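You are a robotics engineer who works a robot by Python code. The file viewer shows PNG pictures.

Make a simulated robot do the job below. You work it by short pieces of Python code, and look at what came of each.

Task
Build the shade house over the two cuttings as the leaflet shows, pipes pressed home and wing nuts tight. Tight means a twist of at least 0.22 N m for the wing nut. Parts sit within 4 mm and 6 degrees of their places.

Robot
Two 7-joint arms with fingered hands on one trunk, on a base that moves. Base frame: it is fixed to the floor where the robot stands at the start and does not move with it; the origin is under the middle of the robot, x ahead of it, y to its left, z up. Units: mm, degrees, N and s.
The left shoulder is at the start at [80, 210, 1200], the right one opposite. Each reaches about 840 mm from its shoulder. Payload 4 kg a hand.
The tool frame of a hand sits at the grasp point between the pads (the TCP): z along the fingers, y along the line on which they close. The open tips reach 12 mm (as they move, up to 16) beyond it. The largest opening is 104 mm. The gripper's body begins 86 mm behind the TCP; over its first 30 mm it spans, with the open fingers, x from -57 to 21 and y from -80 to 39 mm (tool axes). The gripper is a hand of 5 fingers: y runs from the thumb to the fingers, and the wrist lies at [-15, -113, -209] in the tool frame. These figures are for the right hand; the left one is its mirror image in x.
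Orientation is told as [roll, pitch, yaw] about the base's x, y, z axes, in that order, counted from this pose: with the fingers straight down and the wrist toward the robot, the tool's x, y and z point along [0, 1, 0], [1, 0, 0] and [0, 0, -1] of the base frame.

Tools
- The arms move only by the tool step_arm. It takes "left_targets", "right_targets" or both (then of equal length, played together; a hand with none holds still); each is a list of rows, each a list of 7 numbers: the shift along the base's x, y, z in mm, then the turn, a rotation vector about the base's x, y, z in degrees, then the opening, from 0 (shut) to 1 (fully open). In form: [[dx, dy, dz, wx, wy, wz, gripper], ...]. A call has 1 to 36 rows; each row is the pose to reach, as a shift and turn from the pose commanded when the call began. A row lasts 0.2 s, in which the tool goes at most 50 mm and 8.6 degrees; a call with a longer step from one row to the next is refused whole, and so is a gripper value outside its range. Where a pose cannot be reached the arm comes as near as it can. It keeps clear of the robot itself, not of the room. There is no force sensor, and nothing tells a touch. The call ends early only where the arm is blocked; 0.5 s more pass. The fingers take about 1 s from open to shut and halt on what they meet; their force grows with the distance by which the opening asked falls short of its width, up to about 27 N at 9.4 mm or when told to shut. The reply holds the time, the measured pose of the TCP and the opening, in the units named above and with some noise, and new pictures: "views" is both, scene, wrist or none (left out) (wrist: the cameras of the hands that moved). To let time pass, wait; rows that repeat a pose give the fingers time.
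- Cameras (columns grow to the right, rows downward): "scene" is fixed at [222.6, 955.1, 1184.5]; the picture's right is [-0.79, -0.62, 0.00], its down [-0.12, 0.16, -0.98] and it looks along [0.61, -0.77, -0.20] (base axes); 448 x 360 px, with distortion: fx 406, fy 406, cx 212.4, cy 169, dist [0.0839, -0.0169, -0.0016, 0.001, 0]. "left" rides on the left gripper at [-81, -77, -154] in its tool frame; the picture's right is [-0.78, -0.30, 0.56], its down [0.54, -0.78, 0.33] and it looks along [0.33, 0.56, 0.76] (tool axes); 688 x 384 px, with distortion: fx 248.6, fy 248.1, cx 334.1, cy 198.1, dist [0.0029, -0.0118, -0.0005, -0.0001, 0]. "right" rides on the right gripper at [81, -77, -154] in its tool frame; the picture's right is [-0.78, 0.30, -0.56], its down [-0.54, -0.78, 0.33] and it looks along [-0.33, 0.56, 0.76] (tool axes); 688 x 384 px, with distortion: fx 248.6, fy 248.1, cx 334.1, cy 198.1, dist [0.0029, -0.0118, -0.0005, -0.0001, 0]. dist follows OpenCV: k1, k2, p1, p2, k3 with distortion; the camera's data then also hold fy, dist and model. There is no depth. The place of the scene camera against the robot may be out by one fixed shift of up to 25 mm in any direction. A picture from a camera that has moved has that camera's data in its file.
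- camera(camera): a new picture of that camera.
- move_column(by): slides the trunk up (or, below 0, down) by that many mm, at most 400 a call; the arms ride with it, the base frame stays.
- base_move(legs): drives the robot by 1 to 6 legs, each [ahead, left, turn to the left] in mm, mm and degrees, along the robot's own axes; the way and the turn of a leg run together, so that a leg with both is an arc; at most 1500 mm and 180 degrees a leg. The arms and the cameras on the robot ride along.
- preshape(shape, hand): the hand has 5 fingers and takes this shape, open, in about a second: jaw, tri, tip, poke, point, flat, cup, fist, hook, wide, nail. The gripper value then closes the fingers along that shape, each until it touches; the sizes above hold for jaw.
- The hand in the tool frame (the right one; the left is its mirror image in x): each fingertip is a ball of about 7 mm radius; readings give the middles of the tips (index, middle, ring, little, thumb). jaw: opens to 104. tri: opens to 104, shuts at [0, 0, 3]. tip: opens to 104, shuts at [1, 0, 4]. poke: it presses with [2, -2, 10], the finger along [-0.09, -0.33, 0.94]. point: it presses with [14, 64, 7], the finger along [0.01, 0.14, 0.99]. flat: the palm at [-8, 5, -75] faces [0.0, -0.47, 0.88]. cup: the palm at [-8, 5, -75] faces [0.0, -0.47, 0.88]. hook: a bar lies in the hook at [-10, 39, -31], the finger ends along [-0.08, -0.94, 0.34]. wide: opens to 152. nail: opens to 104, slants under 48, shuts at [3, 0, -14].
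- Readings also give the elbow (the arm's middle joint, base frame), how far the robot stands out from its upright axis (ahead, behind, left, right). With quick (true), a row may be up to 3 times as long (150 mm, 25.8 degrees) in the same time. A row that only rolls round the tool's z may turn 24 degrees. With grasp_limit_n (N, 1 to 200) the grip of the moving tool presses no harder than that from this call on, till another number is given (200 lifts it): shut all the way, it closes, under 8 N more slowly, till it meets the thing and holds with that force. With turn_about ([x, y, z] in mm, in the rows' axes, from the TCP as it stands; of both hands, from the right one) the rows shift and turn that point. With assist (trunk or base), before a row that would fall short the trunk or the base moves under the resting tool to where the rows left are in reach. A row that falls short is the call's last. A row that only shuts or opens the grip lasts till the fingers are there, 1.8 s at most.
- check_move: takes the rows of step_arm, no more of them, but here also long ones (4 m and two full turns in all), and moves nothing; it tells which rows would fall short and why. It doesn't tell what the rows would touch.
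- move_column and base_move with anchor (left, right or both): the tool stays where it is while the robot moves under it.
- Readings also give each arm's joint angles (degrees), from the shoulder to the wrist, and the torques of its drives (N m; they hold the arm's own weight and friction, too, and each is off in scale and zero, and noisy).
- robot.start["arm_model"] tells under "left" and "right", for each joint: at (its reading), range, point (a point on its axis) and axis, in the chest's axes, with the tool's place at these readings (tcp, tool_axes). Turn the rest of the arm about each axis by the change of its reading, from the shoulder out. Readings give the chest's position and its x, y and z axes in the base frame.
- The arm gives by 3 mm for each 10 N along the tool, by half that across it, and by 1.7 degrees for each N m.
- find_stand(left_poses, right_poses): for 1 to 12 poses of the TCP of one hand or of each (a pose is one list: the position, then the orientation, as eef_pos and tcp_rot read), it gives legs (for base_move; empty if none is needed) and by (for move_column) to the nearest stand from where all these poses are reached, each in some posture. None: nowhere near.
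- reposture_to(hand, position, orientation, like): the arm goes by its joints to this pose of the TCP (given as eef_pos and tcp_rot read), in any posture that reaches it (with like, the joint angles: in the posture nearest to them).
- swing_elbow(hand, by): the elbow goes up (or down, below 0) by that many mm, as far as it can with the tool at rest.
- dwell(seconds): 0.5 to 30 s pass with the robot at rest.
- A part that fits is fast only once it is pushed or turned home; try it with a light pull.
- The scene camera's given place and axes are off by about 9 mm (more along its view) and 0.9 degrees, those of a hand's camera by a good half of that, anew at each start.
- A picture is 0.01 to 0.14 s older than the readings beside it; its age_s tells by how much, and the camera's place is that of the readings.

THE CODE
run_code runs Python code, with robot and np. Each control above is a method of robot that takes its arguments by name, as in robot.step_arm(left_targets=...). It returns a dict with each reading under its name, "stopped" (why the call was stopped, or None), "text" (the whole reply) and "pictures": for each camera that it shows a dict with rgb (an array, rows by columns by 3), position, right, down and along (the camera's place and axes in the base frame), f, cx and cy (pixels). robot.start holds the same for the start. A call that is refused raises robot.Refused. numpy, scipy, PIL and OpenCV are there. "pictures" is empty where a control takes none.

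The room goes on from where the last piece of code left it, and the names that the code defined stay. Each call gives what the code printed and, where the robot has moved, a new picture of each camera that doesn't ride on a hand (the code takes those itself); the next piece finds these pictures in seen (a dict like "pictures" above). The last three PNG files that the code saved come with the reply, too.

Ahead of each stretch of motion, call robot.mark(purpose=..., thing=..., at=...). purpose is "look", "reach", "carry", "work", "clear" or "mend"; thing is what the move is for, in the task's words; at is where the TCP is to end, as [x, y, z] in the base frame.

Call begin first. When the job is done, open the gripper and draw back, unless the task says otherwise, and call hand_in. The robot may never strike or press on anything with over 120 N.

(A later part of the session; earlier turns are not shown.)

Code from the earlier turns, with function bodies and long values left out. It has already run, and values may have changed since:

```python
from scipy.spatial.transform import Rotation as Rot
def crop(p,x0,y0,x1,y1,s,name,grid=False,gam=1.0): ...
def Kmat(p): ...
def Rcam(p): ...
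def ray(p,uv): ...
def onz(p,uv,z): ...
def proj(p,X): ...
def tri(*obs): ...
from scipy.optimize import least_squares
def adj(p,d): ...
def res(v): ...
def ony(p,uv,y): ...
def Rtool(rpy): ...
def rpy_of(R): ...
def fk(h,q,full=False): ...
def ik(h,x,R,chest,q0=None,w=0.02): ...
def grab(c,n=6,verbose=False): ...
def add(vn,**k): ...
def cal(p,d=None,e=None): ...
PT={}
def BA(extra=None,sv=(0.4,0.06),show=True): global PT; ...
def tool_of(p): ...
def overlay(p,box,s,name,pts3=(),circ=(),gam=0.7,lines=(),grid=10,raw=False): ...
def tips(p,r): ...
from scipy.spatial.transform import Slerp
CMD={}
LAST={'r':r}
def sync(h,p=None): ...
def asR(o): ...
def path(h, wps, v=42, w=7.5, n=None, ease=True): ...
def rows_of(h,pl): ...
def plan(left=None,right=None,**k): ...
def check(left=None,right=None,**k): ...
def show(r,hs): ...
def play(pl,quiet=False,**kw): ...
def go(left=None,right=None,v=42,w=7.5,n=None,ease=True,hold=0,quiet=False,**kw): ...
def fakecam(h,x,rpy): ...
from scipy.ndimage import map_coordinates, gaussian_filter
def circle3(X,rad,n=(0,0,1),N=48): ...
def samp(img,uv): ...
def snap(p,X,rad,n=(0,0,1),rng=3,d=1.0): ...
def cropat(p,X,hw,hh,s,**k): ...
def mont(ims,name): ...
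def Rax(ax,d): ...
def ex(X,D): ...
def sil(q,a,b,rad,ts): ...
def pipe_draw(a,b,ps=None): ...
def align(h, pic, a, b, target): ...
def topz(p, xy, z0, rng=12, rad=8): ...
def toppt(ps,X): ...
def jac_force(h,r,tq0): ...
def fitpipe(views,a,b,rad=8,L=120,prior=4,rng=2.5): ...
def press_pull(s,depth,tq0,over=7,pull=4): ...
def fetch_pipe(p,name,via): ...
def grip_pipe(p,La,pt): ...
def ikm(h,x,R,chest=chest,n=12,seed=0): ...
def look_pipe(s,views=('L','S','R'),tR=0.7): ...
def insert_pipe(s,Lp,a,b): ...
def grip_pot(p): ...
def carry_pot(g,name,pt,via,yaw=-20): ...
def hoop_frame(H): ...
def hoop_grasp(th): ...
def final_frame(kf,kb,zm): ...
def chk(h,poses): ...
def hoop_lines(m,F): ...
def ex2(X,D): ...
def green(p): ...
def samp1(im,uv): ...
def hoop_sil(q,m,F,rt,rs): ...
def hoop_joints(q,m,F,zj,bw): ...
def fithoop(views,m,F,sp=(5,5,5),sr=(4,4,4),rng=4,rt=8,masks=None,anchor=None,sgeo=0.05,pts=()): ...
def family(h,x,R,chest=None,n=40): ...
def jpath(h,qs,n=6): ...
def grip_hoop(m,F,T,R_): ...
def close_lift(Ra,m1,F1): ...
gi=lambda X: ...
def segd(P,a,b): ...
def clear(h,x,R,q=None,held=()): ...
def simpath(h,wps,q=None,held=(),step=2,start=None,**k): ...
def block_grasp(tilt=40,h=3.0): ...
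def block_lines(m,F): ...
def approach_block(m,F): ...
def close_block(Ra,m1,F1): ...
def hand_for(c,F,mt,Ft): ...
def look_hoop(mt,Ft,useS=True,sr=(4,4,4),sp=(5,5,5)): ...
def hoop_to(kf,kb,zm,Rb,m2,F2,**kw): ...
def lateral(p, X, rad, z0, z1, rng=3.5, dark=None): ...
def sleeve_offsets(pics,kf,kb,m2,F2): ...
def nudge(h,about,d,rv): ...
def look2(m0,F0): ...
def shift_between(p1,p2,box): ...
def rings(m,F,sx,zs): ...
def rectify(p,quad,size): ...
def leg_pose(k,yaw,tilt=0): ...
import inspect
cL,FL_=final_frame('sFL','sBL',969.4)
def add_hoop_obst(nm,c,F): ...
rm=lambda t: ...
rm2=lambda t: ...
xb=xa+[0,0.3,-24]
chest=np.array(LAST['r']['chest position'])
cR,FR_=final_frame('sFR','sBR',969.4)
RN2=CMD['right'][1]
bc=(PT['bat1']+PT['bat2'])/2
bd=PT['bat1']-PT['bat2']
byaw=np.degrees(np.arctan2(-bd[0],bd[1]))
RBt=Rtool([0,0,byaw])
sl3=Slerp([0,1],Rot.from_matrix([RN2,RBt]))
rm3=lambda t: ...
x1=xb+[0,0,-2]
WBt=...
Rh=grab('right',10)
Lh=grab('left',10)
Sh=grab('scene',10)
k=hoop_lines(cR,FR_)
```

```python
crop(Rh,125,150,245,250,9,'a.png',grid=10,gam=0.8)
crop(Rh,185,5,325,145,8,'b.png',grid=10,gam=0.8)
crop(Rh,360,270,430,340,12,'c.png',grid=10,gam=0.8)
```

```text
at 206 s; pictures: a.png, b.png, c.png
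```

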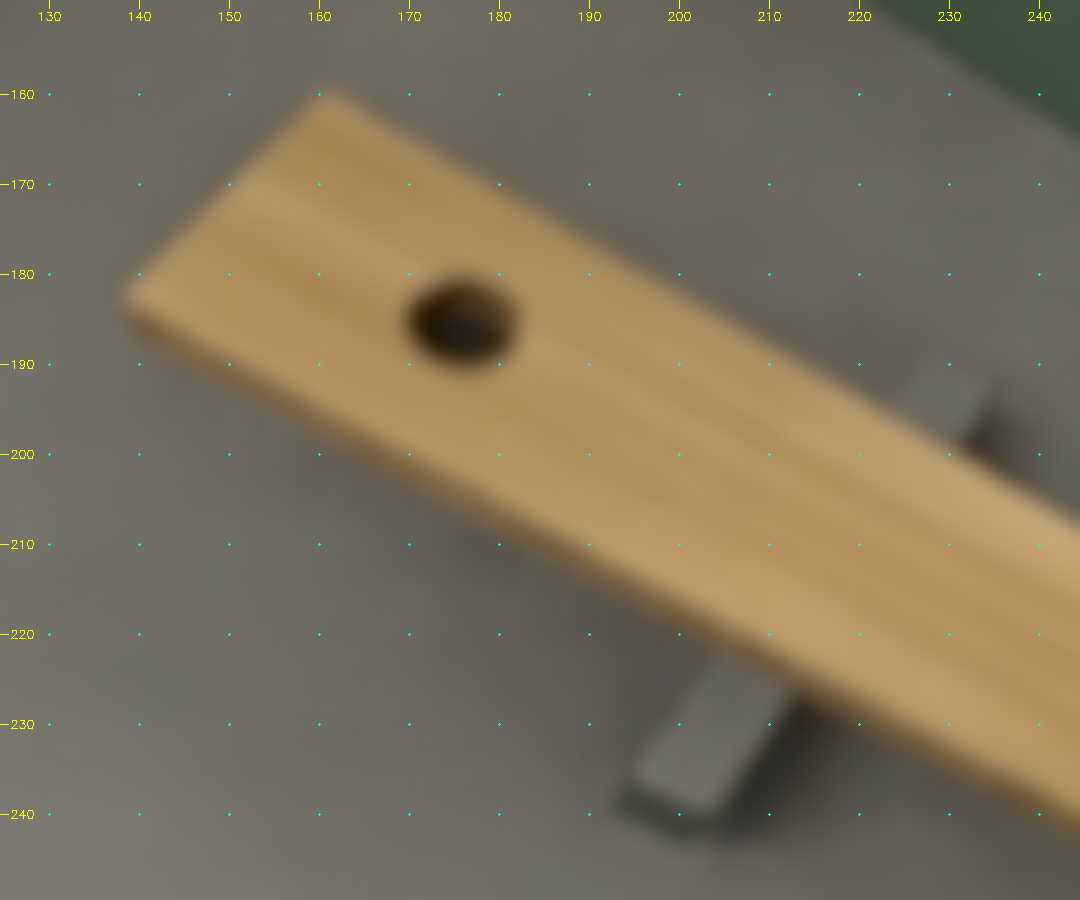

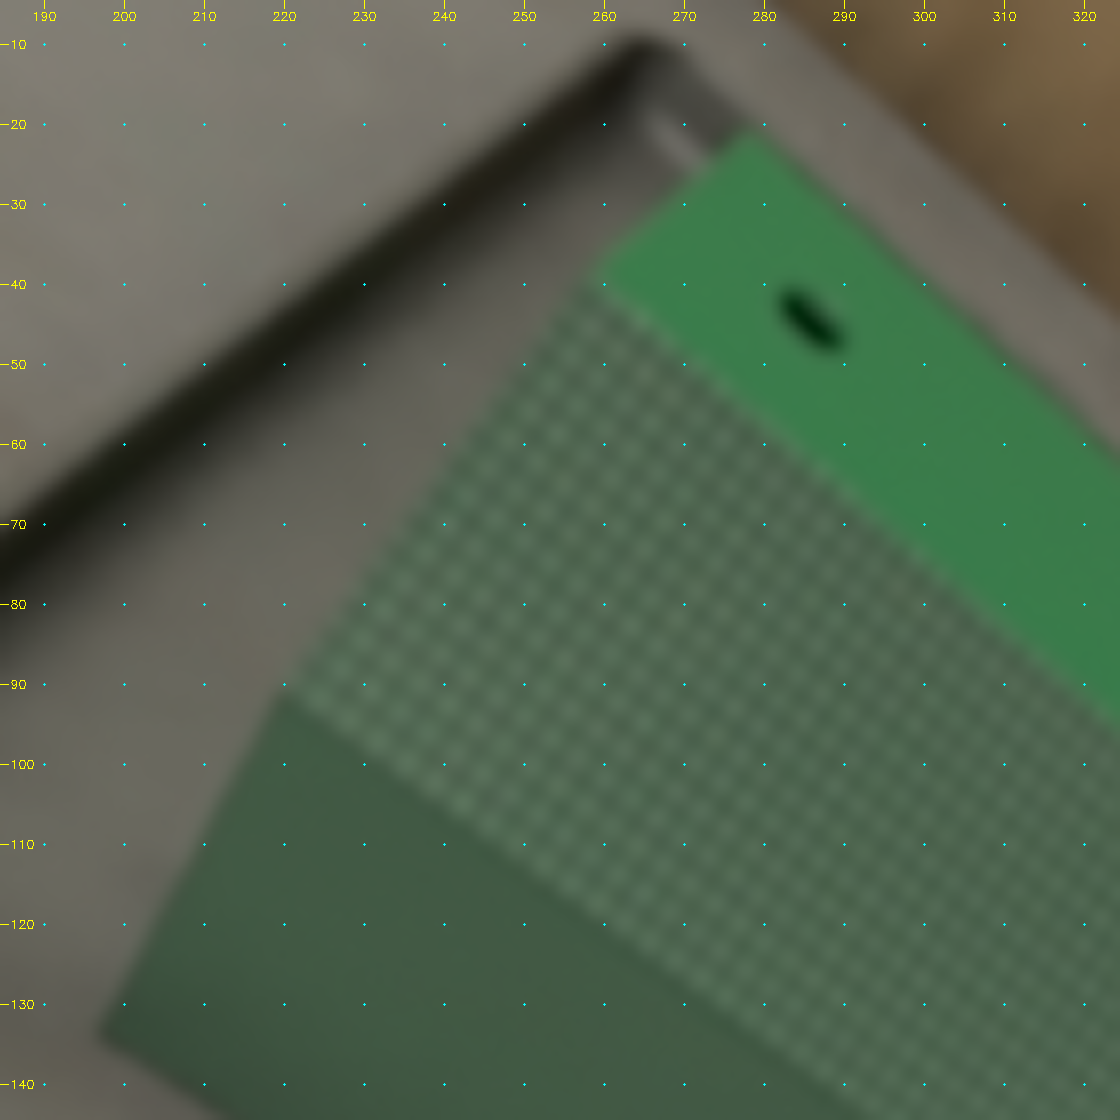

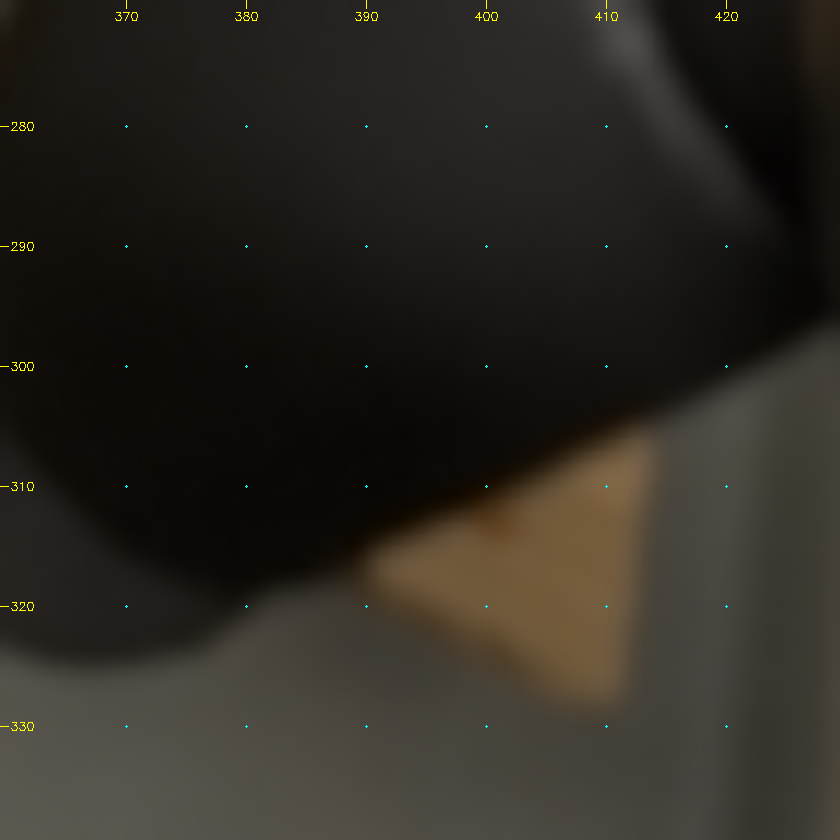

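```python
qh=cal(Rh);ql=cal(Lh);qs=cal(Sh)
for z in (878.7,876):
    P={k:onz(qh,u,z) for k,u in dict(c1=(161.2,158.8),c2=(137.6,182.6),hole=(175.8,185.1),hl=(169.6,185),hr=(182,185),ht=(176,179.5),hb=(176,190.8),nearedge=(240,238.5),faredge=(240,204.5),e1=(411,328),e2=(414.3,305)).items()}
    print(z,{k:v[:2].round(1).tolist() for k,v in P.items()})
print('side bottom',[ (z,onz(qh,(240,241.5),z)[:2].round(1).tolist()) for z in (872,870,868)])
print('support',onz(qh,(203,240),868),onz(qh,(202,243),855))
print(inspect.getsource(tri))
for nm,(ur,ul) in dict(eave=((196.2,134),(373.5,153)),knee=((219.5,91),(357.5,148.5)),rn=((258,39),(335,151.3)),rf=((278,20.2),(322,159.3)),hole=((285.8,44.6),(328,149.2))).items():
    print(nm,tri([(qh,ur),(ql,ul)]))
```

```text
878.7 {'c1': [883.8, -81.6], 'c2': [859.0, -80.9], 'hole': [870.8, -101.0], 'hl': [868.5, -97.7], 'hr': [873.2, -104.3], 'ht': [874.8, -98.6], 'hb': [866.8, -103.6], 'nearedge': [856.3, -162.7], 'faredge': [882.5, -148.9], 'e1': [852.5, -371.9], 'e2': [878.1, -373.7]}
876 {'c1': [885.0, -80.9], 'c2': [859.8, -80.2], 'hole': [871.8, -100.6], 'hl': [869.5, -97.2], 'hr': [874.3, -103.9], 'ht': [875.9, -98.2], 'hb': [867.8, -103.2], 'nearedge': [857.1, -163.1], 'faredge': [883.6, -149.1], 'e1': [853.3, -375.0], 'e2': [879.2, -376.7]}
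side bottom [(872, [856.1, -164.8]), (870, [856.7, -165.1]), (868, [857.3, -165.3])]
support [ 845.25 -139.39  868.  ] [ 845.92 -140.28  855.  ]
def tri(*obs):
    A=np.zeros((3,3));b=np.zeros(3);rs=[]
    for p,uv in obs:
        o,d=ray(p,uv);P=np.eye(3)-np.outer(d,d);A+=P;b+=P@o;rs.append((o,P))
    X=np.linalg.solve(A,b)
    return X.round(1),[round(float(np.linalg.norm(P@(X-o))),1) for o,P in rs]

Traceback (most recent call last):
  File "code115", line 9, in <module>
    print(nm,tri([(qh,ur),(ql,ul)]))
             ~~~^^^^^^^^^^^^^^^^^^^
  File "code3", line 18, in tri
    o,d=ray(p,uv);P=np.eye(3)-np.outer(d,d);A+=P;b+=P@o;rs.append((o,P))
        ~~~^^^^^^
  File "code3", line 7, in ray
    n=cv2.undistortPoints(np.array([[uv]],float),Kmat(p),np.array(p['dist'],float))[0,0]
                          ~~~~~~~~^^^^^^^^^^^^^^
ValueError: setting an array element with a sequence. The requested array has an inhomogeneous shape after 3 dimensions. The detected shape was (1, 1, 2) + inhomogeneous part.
at 206 s; pictures: none, as the robot has not moved
```

```python
for nm,(ur,ul) in dict(eave=((196.2,134),(373.5,153)),knee=((219.5,91),(357.5,148.5)),rn=((258,39),(335,151.3)),rf=((278,20.2),(322,159.3)),hole=((285.8,44.6),(328,149.2))).items():
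    print(nm,tri((qh,ur),(ql,ul)))
crop(Lh,305,85,385,195,10,'a.png',grid=10,gam=0.6)
crop(Sh,190,150,300,205,11,'b.png',grid=10,gam=0.6)
```

```text
eave (array([933.2, -83.3, 857.4]), [0.4, 0.4])
knee (array([958.3, -83. , 896.4]), [0.9, 0.9])
rn (array([1009.5,  -84.1,  925.5]), [2.0, 2.0])
rf (array([1053.2,  -84.7,  926.1]), [2.1, 2.1])
hole (array([1029. , -104.9,  928.5]), [0.6, 0.6])
at 206 s; pictures: a.png, b.png
```

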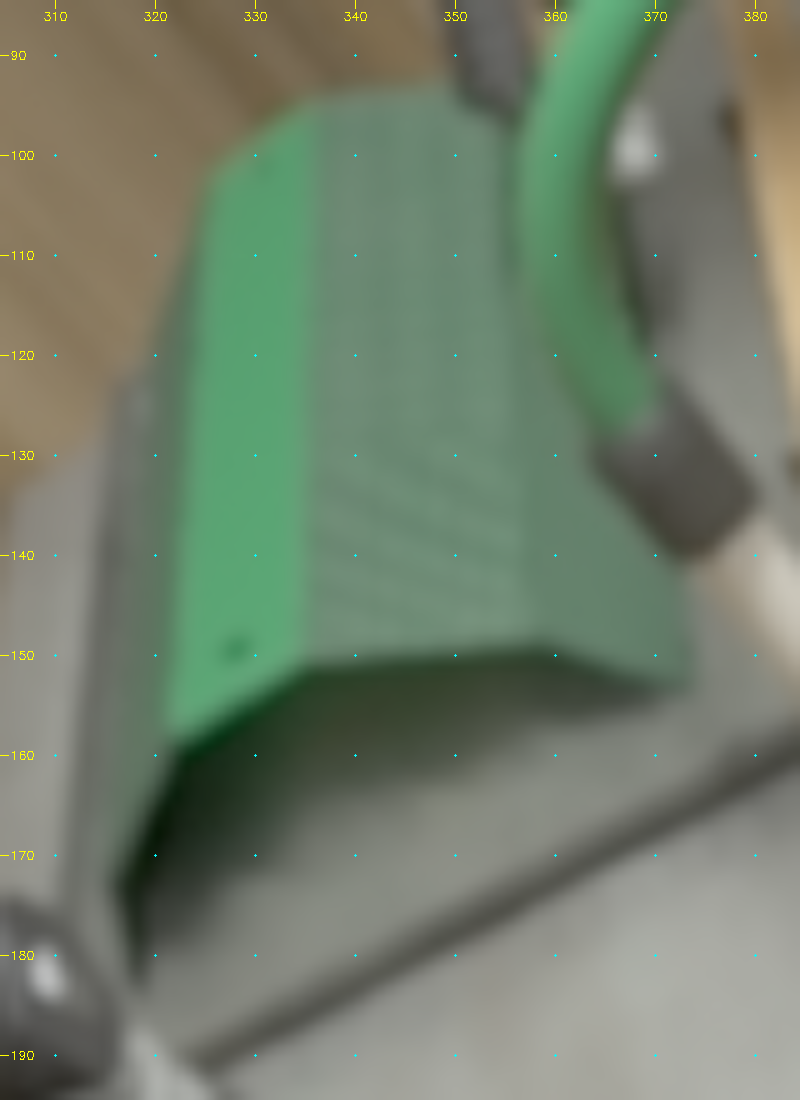

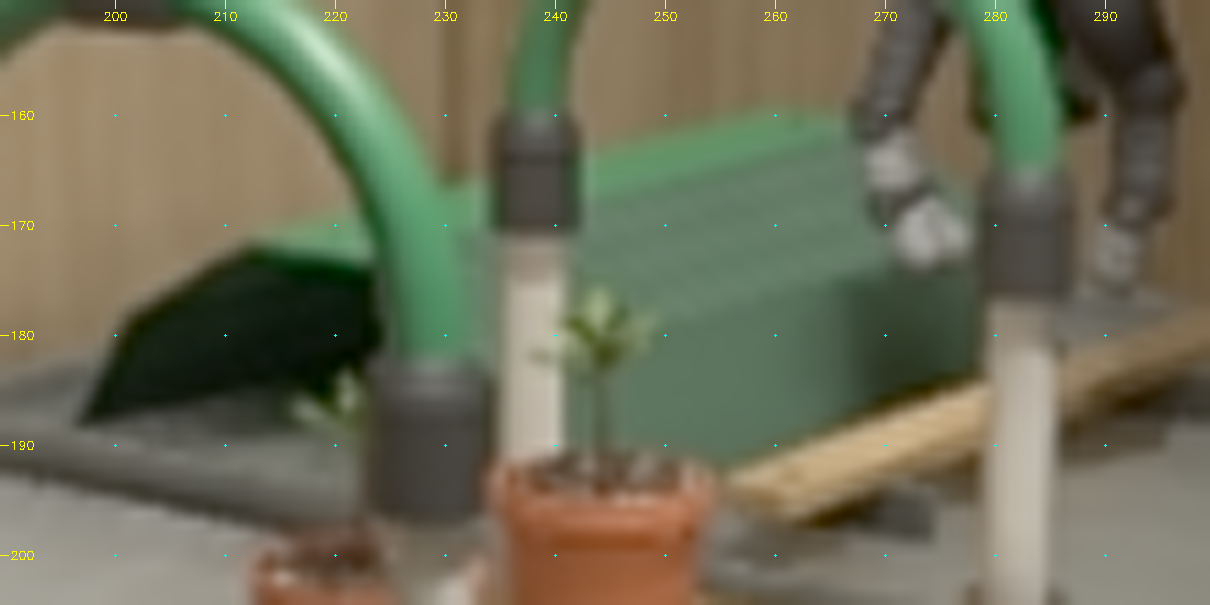

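```python
x,R=tool_of(Rh);off=x-CMD['right'][0];print(off,rpy_of(R))
RBt=Rtool([0,0,-1.25])
r=go(right=[(np.array([868.2,-226,877.7])-off,RBt,0.42)],v=22,hold=1)
Ra=grab('right',4);x,R=tool_of(Ra);print(x,r['right_fingertips'])
def batten_lines(c,F,th=8.5):
    # c: middle of the top face; F columns: along (to the left hole), across, up
    P=np.array([[145,12.6,0],[145,-12.6,0],[-145,-12.6,0],[-145,12.6,0],[145,12.6,0]])
    return dict(lines=[c+P@F.T,c+(P-[0,0,th])@F.T],circ=[(c+F@[s,0,0],4.5,F[:,2]) for s in(125,-125)])
a_=np.radians(90-1.2);Fb=np.array([[np.cos(a_),np.sin(a_),0],[-np.sin(a_),np.cos(a_),0],[0,0,1]]).T;cb=np.array([868.2,-226,878.7])
k=batten_lines(cb,Fb);k['circ']+=[(t,7,None) for t in tips(Ra,r)]
overlay(Ra,(80,110,460,350),3.6,'a.png',gam=0.7,grid=20,**k)
```

```text
[-0.2   0.91  1.38] [-0.09  0.04 -1.43]
t=206.8 right pos [ 867.8 -229.4  877.7] rot [ 0.1 -0.1 -1.6] open 45.1 err [-0.6  -2.49  1.38] q [-19.  28.  32.  91.  -6. -78. -14.] tq [0.11, 9.07, -1.33, 5.67, 0.22, 0.79, 0.08]
[ 868.84 -227.84  876.88] [[8.4, 28.9, 4.7], [-8.2, 30.9, 4.0], [-24.6, -7.6, -55.5], [-35.8, -7.5, -62.4], [0.3, -29.8, 3.2]]
at 207 s; pictures: scene, a.png
```

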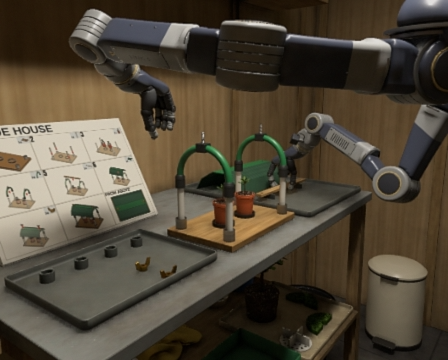

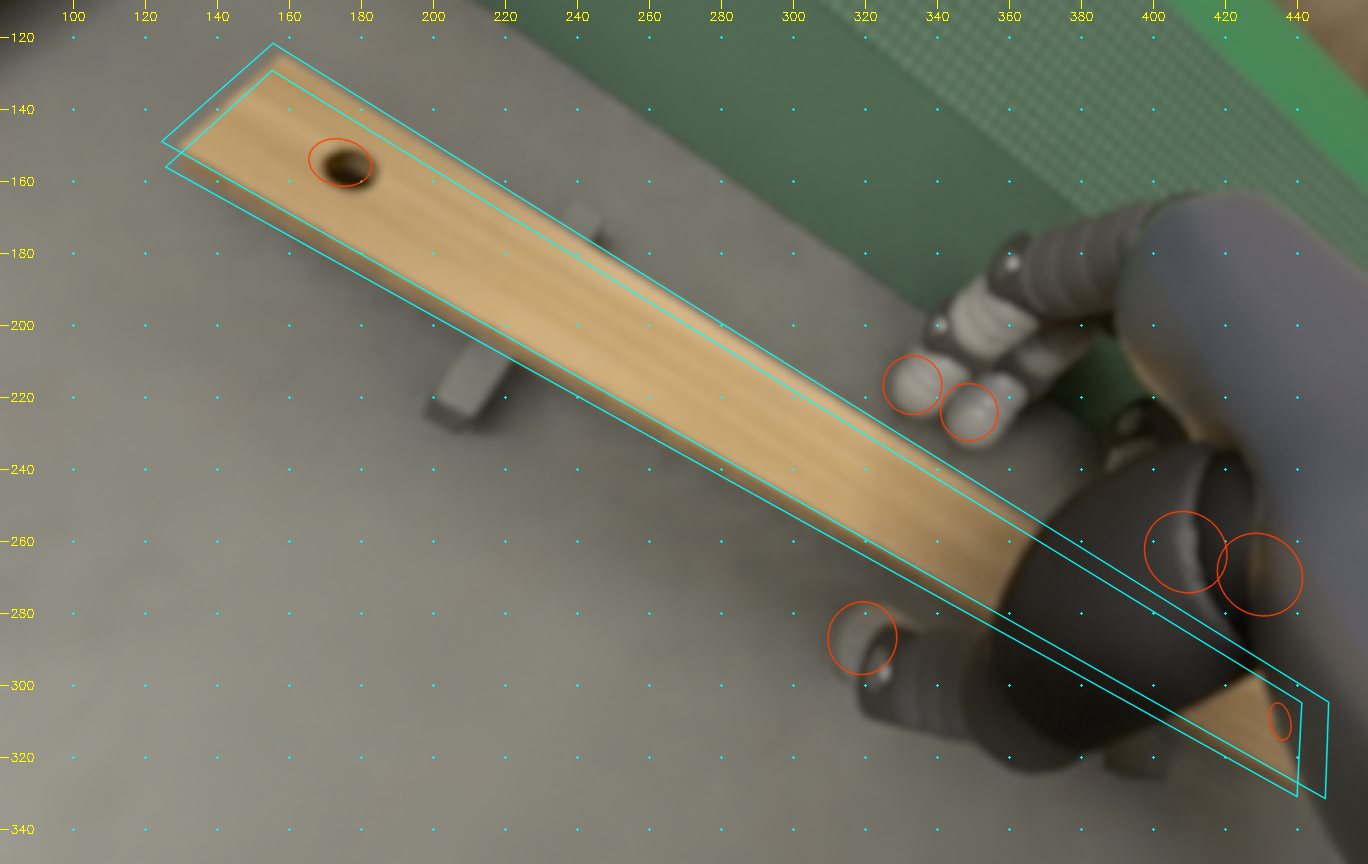

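```python
r=go(right=[(None,None,0.12)],n=2,ease=False,hold=1,grasp_limit_n=14);print(r['right_fingertips'])
robot.mark(purpose='carry',thing='ridge batten',at=[804,144,1090])
r=go(right=[(CMD['right'][0]+[0,0,22],None)],n=3,ease=False,hold=1);print(r['right_fingertips'])
Rb=grab('right',8);x,R=tool_of(Rb);print(x)
Sb=grab('scene',6);Lb=grab('left',6)
k=batten_lines(cb+[0,0,22],Fb);k['circ']+=[(t,7,None) for t in tips(Rb,r)]
overlay(Rb,(80,110,460,350),3.6,'a.png',gam=0.7,grid=20,**k)
overlay(Sb,(235,150,320,205),12,'b.png',gam=0.7,**k)
```

```text
t=208.7 right pos [ 867.9 -229.5  877.8] rot [ 0.1 -0.1 -1.6] open 21.5 err [-0.5  -2.59  1.48] q [-19.  28.  32.  91.  -6. -78. -14.] tq [0.13, 9.12, -1.34, 5.98, 0.19, 0.83, 0.06]
[[7.9, 16.8, 2.9], [-8.9, 15.1, 3.9], [-24.9, -7.0, -58.1], [-35.8, -7.6, -64.2], [-0.4, -16.8, 1.6]]
t=209.9 right pos [ 868.3 -228.1  900.2] rot [ 0.  -0.1 -1.6] open 20.4 err [-0.1  -1.19  1.88] q [-18.  30.  31.  93.  -7. -82. -15.] tq [0.18, 9.52, -1.24, 5.33, 0.26, 0.82, 0.08]
[[8.2, 15.8, 3.9], [-8.9, 15.1, 3.9], [-25.1, -4.7, -64.3], [-37.2, -5.4, -70.1], [0.5, -17.9, 3.3]]
[ 868.64 -226.41  899.26]
at 210 s; pictures: scene, a.png, b.png
```

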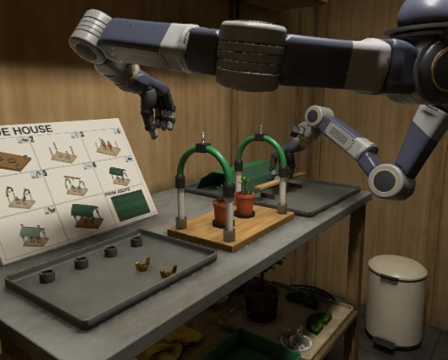

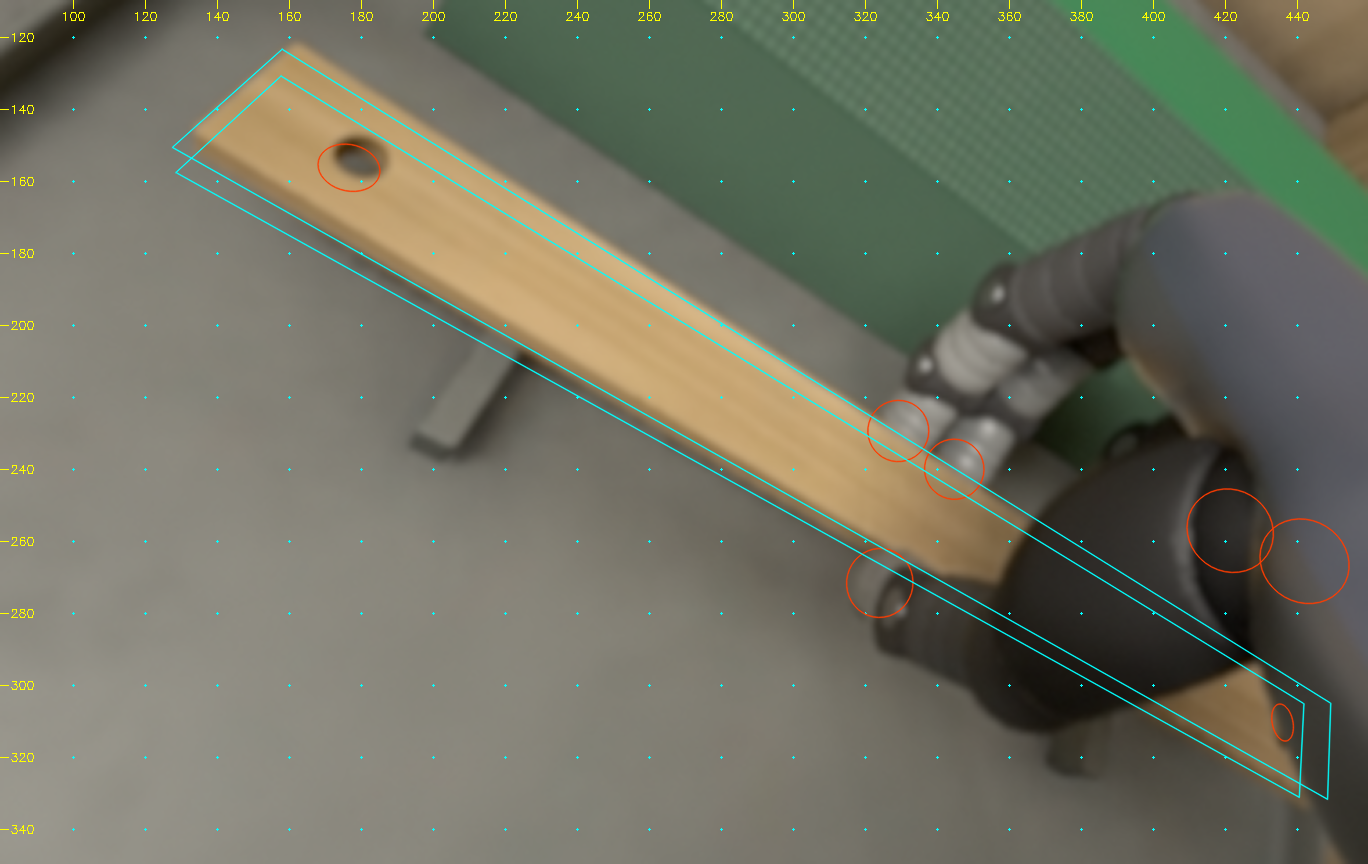

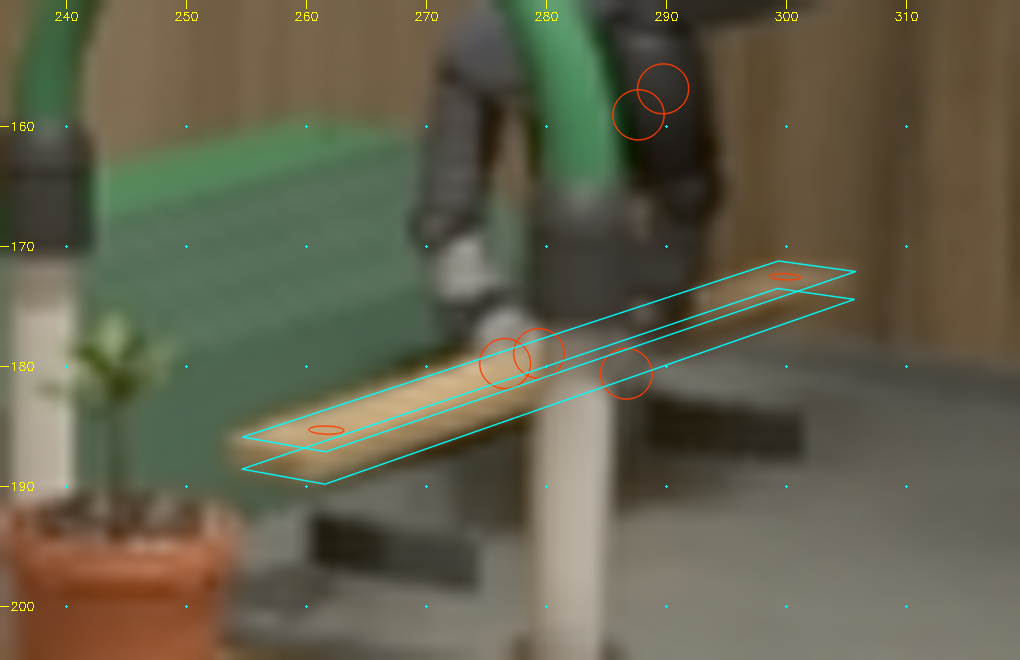

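```python
Rb_lift=Rb
r=robot.move_column(by=90,anchor='left');LAST['r']=r
print(r['stopped'],r['left_eef_pos'],r['right_eef_pos'],r['chest position'],r['left_joint angles'],r['left_elbow'])
Rb=grab('right',8);Lb=grab('left',8);Sb=grab('scene',6)
sync('right',Rb);sync('left',Lb);print(CMD['right'][0],CMD['left'][0])
R90=Rb
overlay(Rb,(0,0,688,384),2,'a.png',gam=0.7,grid=50)
```

```text
None [865.5, 334.0, 1109.1] [869.4, -227.6, 989.1] [308.3, 2.7, 1308.8] [52.7, 85.6, -85.8, 42.2, 136.0, -90.3, -91.0] [552.8, 457.6, 1285.1]
[ 868.96 -225.33  989.23] [ 864.03  334.55 1108.91]
at 212 s; pictures: scene, a.png
```

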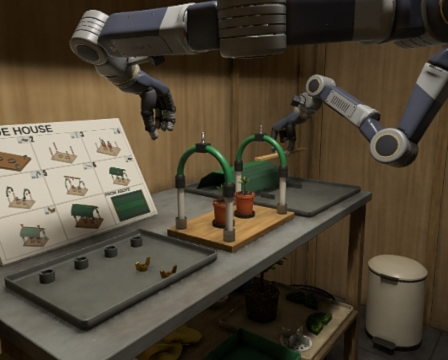

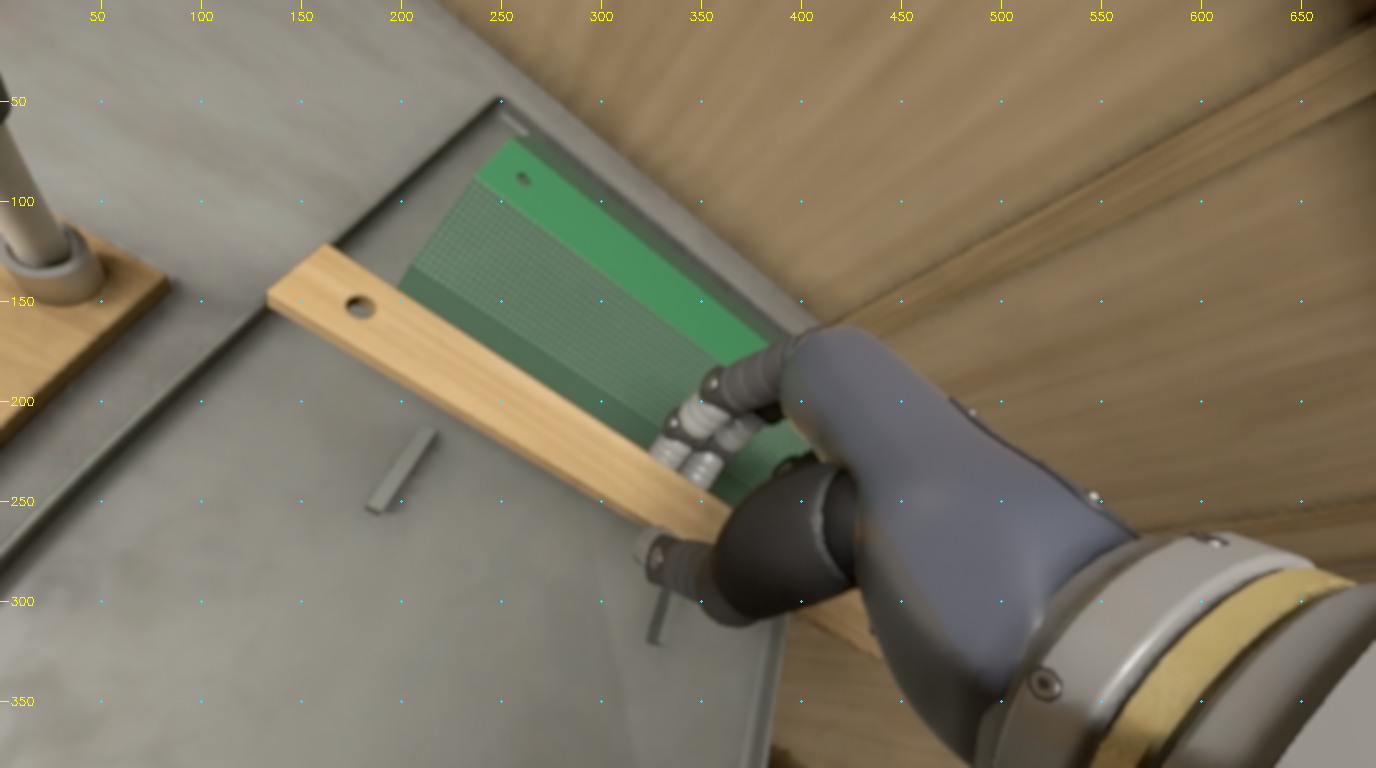

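```python
def seg(a,b,n): return np.linspace(np.array(a,float),np.array(b,float),n)
def edgefit(obs,c,F,sp=(3,3,3),sr=(2,2,2),rngs=(4,3,2,1.5,1.5),pts=(),geo0=(),sgeo=(),verbose=True,camfree=0):
    # obs: list of (picture, fn(geo)->list of polylines in the object frame); fits pose (about the object's own axes) and geo
    c0,F0=np.array(c,float),F.copy();ng=len(geo0);v=np.zeros(6+ng);geo0=np.array(geo0,float)
    pose=lambda v:(c0+F0@v[:3],F0@Rot.from_rotvec(np.radians(v[3:6])).as_matrix(),geo0+v[6:])
    O=[(cal(p),gaussian_filter(p['avg'],(0.5,0.5,0)),fn) for p,fn in obs]
    for w in rngs:
        c,F,g=pose(v);M=[]
        for vi,(q,img,fn) in enumerate(O):
            for li,L in enumerate(fn(g)):
                u=proj(q,c+L@F.T);t=np.gradient(u,axis=0);t/=np.linalg.norm(t,axis=1)[:,None];n=np.stack([-t[:,1],t[:,0]],1)
                o=np.arange(-w,w+.01,0.1);G=np.nan_to_num(np.array([np.linalg.norm(samp(img,u+(d+0.6)*n)-samp(img,u+(d-0.6)*n),axis=1) for d in o]))
                i=G.argmax(0);wt=np.clip((G.max(0)-3)/8,0,1)*((i>0)&(i<len(o)-1))
                M.append((vi,li,u+o[i][:,None]*n,n,wt))
        def f(v,det=False):
            c,F,g=pose(v);r=[];Ls=[fn(g) for q,img,fn in O]
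            for vi,li,uv,n,wt in M:
                e=((proj(O[vi][0],c+Ls[vi][li]@F.T)-uv)*n).sum(1);r.append(wt*e/0.7)
                if det: print(f'  v{vi} l{li} n={int((wt>0.3).sum())}/{len(wt)} mean',round(float(np.median(e[wt>0.3])),2) if (wt>0.3).any() else None,end=';')
            for p,X,uv in pts: r.append((proj(cal(p),c+F@np.array(X(g) if callable(X) else X,float))-uv)/0.3)
            return np.concatenate(r+[v[:3]/sp,v[3:6]/sr]+([v[6:]/sgeo] if ng else []))
        sol=least_squares(f,v,loss='soft_l1');v=sol.x
    c,F,g=pose(v);sd=np.sqrt(np.diag(np.linalg.inv(sol.jac.T@sol.jac)))
    if verbose: f(v,True);print('\n d',v[:6].round(2),'sd',sd[:6].round(2),'geo',g.round(2),sd[6:].round(2))
    return c,F,g
tt=np.linspace(0,2*np.pi,17)
def bat_R(g):
    w,th,rh,L=g
    return [seg([L-3,-w,0],[30,-w,0],20),seg([L,w-2,0],[L,-w+2,0],8),seg([L-3,w,0],[25,w,0],20),np.stack([125+rh*np.cos(tt),rh*np.sin(tt),0*tt],1),seg([-85,w,0],[-120,w,0],8),seg([-25,-w,0],[-8,-w,0],4)]
x,R=tool_of(Rb)
a_=np.radians(90-2.2);Fb1=np.array([[np.cos(a_),np.sin(a_),0],[-np.sin(a_),np.cos(a_),0],[0,0,1]]).T
c1,Fb1,gB=edgefit([(Rb,bat_R)],x+[0,0.5,1.5],Fb1,sp=(3,3,0.7),sr=(1.5,0.5,2),geo0=(12.5,8.5,4,145),sgeo=(0.4,0.1,0.4,1))
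print('holes',c1+125*Fb1[:,0],c1-125*Fb1[:,0],'in tool',R.T@(c1-x))
k=batten_lines(c1,Fb1)
overlay(Rb,(100,110,460,350),3.6,'a.png',gam=0.7,grid=20,**k)
mont([cropat(Sb,c1,45,30,8,gam=0.7,**k),cropat(Lb,c1,35,45,6,gam=0.7,**k)],'b.png')
mont([cropat(Lb,np.array([801,269,1092.]),16,16,16,gam=0.8),cropat(Lb,np.array([807,18.5,1092.]),16,16,16,gam=0.8),cropat(Sb,np.array([801,269,1092.]),8,12,20,gam=0.8),cropat(Sb,np.array([807,18.5,1092.]),8,12,20,gam=0.8)],'c.png')
```

```text
v0 l0 n=20/20 mean 0.12;  v0 l1 n=8/8 mean 0.02;  v0 l2 n=20/20 mean 0.04;  v0 l3 n=17/17 mean 0.01;  v0 l4 n=8/8 mean 0.21;  v0 l5 n=3/4 mean 0.28;
 d [-0.51  0.1  -0.07  0.39  0.02 -0.24] sd [0.32 0.37 0.7  1.36 0.44 0.21] geo [ 12.09   8.5    4.1  144.92] [0.17 0.1  0.11 0.27]
holes [ 874.17 -100.45  990.62] [ 863.52 -350.23  990.7 ] in tool [-0.01 -0.12 -1.43]
at 212 s; pictures: a.png, b.png, c.png
```

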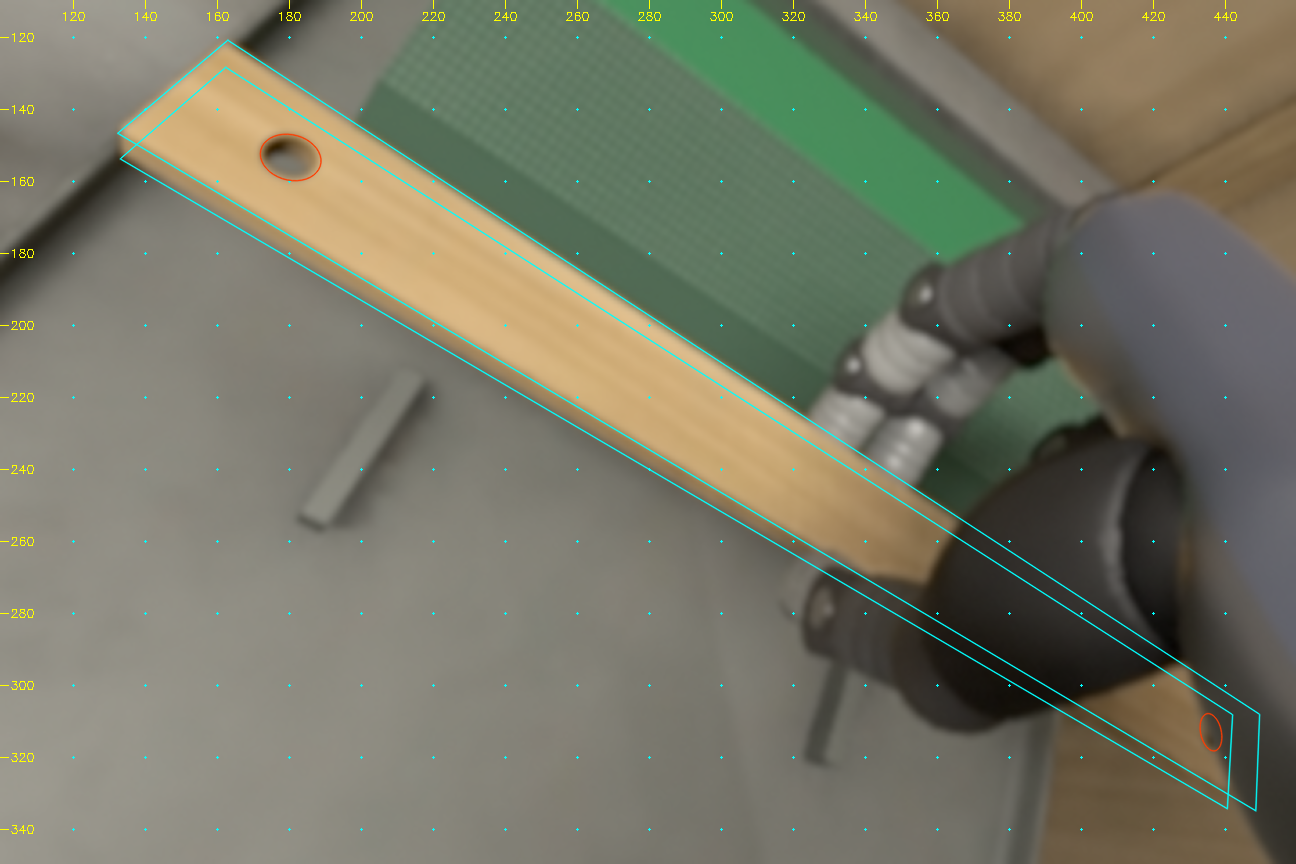

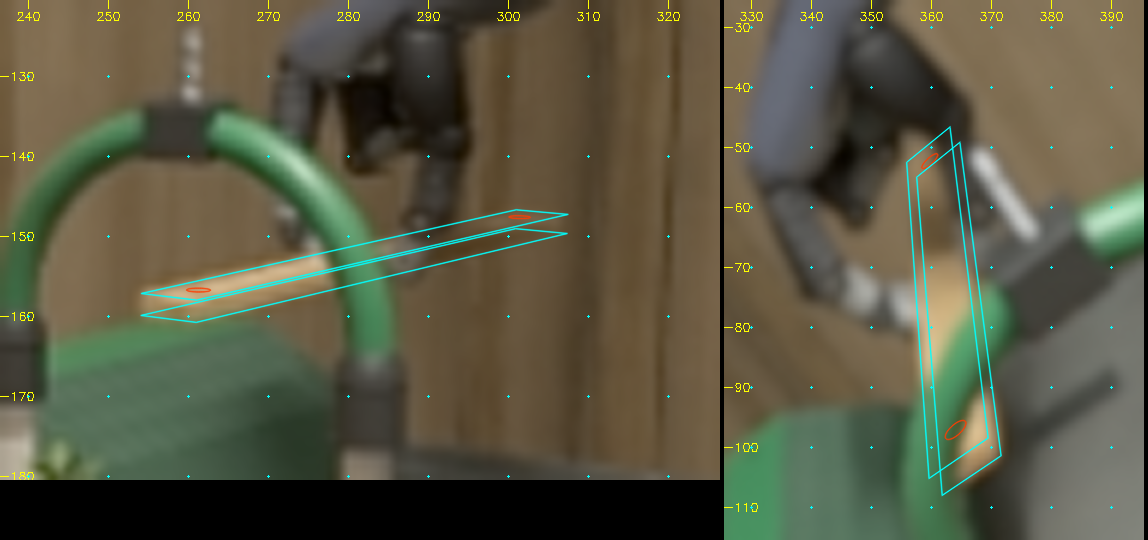

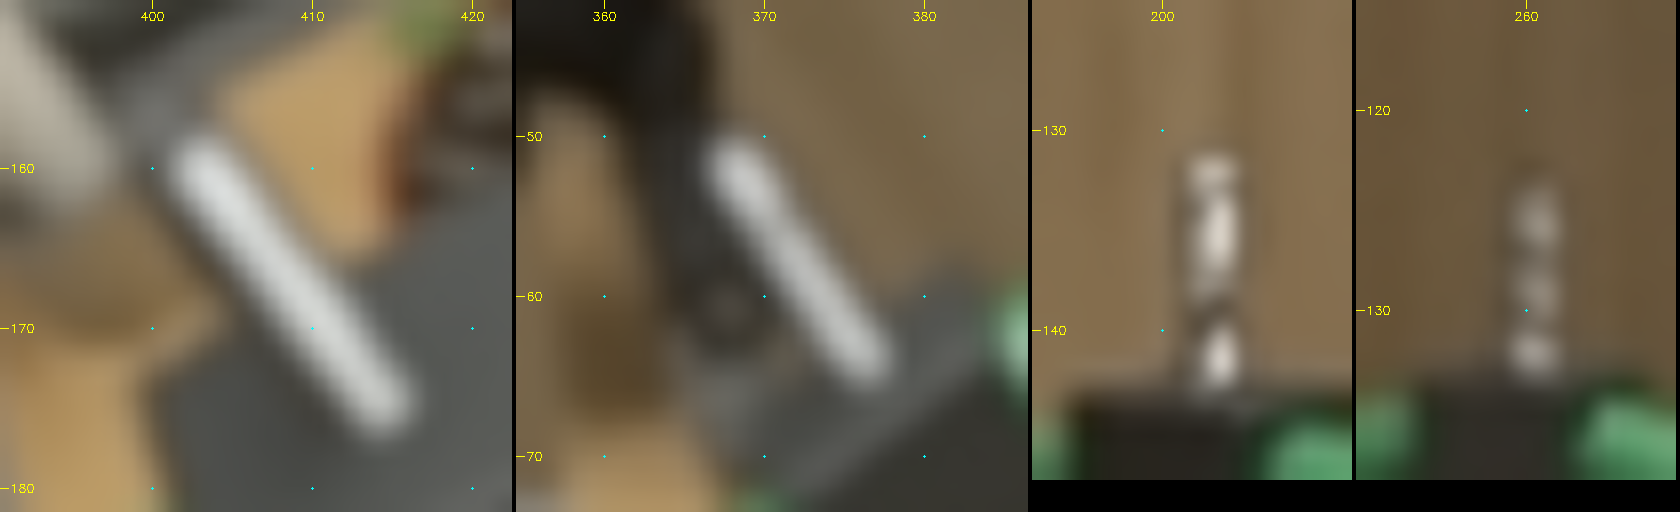

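```python
ql=cal(Lb);qs=cal(Sb);Lref=Lb;Sref=Sb
for nm,ul,us in (('Ltip',(403.0,159.8),(202.5,131.6)),('Lbase',(414.3,174.8),(202.5,143)),('Rtip',(368.0,51.6),(260.4,123.4)),('Rbase',(376.3,64),(260.3,133.3))):
    print(nm,tri((ql,ul),(qs,us)))
x,R=tool_of(Rb);bt_c,bt_F=R.T@(c1-x),R.T@Fb1
STL=np.array([800.8,268.8,1105.]);STR=np.array([806.8,18.5,1105.])
def house_frame(z):
    d=STL-STR;d[2]=0;d/=np.linalg.norm(d);c=(STL+STR)/2;c[2]=z;return c,np.array([d,np.cross([0,0,1.],d),[0,0,1.]]).T
TLb,RLb=hand_for(*house_frame(1122),bt_c,bt_F);print(TLb,rpy_of(RLb))
WC=[([858,-222,1085],None),([835,-170,1138],None),([810,-10,1146],RLb),([804,115,1140],RLb),(TLb,RLb)]
heldb=[(bt_c+bt_F@np.array([s,0,-4]),13) for s in np.linspace(-140,140,15)]
q=simpath('right',WC,held=heldb,step=1);check(right=WC)
```

```text
Ltip (array([ 799.9,  271.5, 1103.7]), [0.2, 0.2])
Lbase (array([ 801.4,  268.7, 1078.5]), [0.7, 0.7])
Rtip (array([ 805.2,   21.6, 1104.1]), [0.3, 0.3])
Rbase (array([ 805.7,   18.4, 1078.6]), [1.4, 1.4])
[ 803.93  143.67 1120.57] [-0.1  -0.45  2.36]
0 [ 868. -225. 1017.] [-19.  34.  32.  94. -10. -87. -15.] 0 elbow [ 526. -150. 1050.] clear 82 held hA9
1 [ 863. -224. 1059.] [-18.  38.  30.  97. -12. -94. -16.] 0 elbow [ 547. -145. 1064.] clear 83 held hA6
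2 [ 856. -220. 1094.] [ -18.   43.   29.  100.  -14. -100.  -16.] 0 elbow [ 565. -141. 1077.] clear 84 held hA6
3 [ 842. -192. 1128.] [ -21.   47.   26.  103.  -18. -106.  -14.] 0 elbow [ 575. -128. 1090.] clear 68 held hAstud
4 [ 832. -158. 1139.] [ -25.   47.   23.  104.  -21. -109.  -10.] 0 elbow [ 571. -114. 1092.] clear 41 held hAstud
5 [ 824. -119. 1143.] [ -30.   47.   21.  105.  -23. -110.   -5.] 0 elbow [ 562. -100. 1092.] clear 26 held hAstud
6 [ 817.  -77. 1145.] [ -35.   47.   19.  103.  -25. -110.   -0.] 0 elbow [ 554.  -85. 1092.] clear 24 held hAstud
7 [ 812.  -34. 1146.] [ -39.   48.   16.  101.  -27. -109.    5.] 0 elbow [ 546.  -71. 1095.] clear 25 held hAstud
8 [ 809.    8. 1146.] [ -43.   50.   14.   97.  -29. -107.   10.] 0 elbow [ 540.  -57. 1100.] clear 25 held hAstud
9 [ 806.   50. 1145.] [ -47.   52.   12.   91.  -31. -106.   16.] 0 elbow [ 535.  -43. 1107.] clear 24 held hAstud
10 [ 804.   92. 1142.] [ -50.   54.   11.   85.  -32. -104.   21.] 0 elbow [ 531.  -29. 1117.] clear 21 held hAstud
11 [ 804.  129. 1134.] [ -53.   56.   10.   78.  -33. -100.   27.] 0 elbow [ 527.  -19. 1124.] clear 12 held hBstud
12 [ 804.  144. 1121.] [-54.  55.  10.  75. -33. -98.  29.] 0 elbow [ 523.  -17. 1122.] clear -1 held hBstud
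13 rows: every row is in reach
right fingertips at the last pose, as now bent (base frame): [[819.0, 150.0, 1117.0], [819.0, 133.0, 1117.0], [799.0, 116.0, 1186.0], [799.0, 104.0, 1191.0], [785.0, 141.0, 1117.0]]
at 212 s; pictures: scene
```

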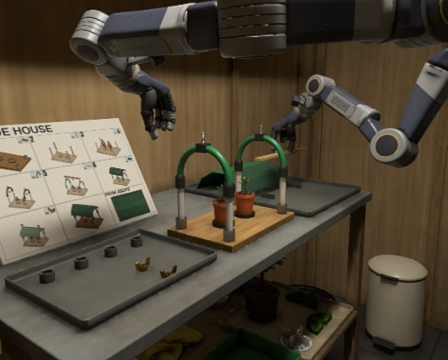

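```python
TLb,RLb=hand_for(*house_frame(1119),bt_c,bt_F);WC[-1]=(TLb,RLb)
r=go(right=WC,v=40,hold=1)
def look_bat(n=6):
    Rb=grab('right',n);Lb=grab('left',n);Sb=grab('scene',n);x,R=tool_of(Rb)
    c1,Fb1,g=edgefit([(Rb,bat_R)],x+R@bt_c,R@bt_F,sp=(2,2,0.7),sr=(1.5,0.5,2),geo0=(12.1,8.5,4.1,144.9),sgeo=(0.05,0.1,0.05,0.1))
    print('holes',c1+125*Fb1[:,0],c1-125*Fb1[:,0],'in tool',R.T@(c1-x))
    k=batten_lines(c1,Fb1);k['pts3']=[STL,STR]
    for c_,F_ in ((cL,FL_),(cR,FR_)): k['lines']+=block_lines(c_,F_)
    mont([cropat(Rb,c1+125*Fb1[:,0]-[0,0,10],60,50,7,gam=0.7,**k),cropat(Rb,c1-125*Fb1[:,0]-[0,0,15],40,40,8,gam=0.5,**k)],'a.png')
    overlay(Lb,(340,25,450,200),6,'b.png',gam=0.7,**k)
    overlay(Sb,(180,105,285,160),12,'c.png',gam=0.7,**k)
    return Rb,Lb,Sb,c1,Fb1
Rb,Lb,Sb,c1,Fb1=look_bat()
```

```text
t=215.4 right pos [ 803.4  141.1 1116.9] rot [-0.1 -0.5  2.3] open 20.6 err [-0.53 -2.57 -0.67] q [-54.  54.  10.  77. -33. -98.  29.] tq [0.25, 12.77, -0.91, 5.22, -0.29, 0.77, 0.06]
  v0 l0 n=20/20 mean -0.01;  v0 l1 n=8/8 mean 0.14;  v0 l2 n=20/20 mean 0.04;  v0 l3 n=17/17 mean -0.09;  v0 l4 n=8/8 mean -0.01;  v0 l5 n=3/4 mean 0.23;
 d [-0.24  0.06  0.2   0.33 -0.76  1.46] sd [0.32 0.34 0.69 0.86 0.48 0.23] geo [ 12.1    8.5    4.1  144.95] [0.05 0.1  0.05 0.11]
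holes [ 795.99  266.62 1118.98] [ 808.82   16.98 1115.  ] in tool [-0.25 -0.18 -1.63]
at 215 s; pictures: scene, a.png, b.png, c.png
```

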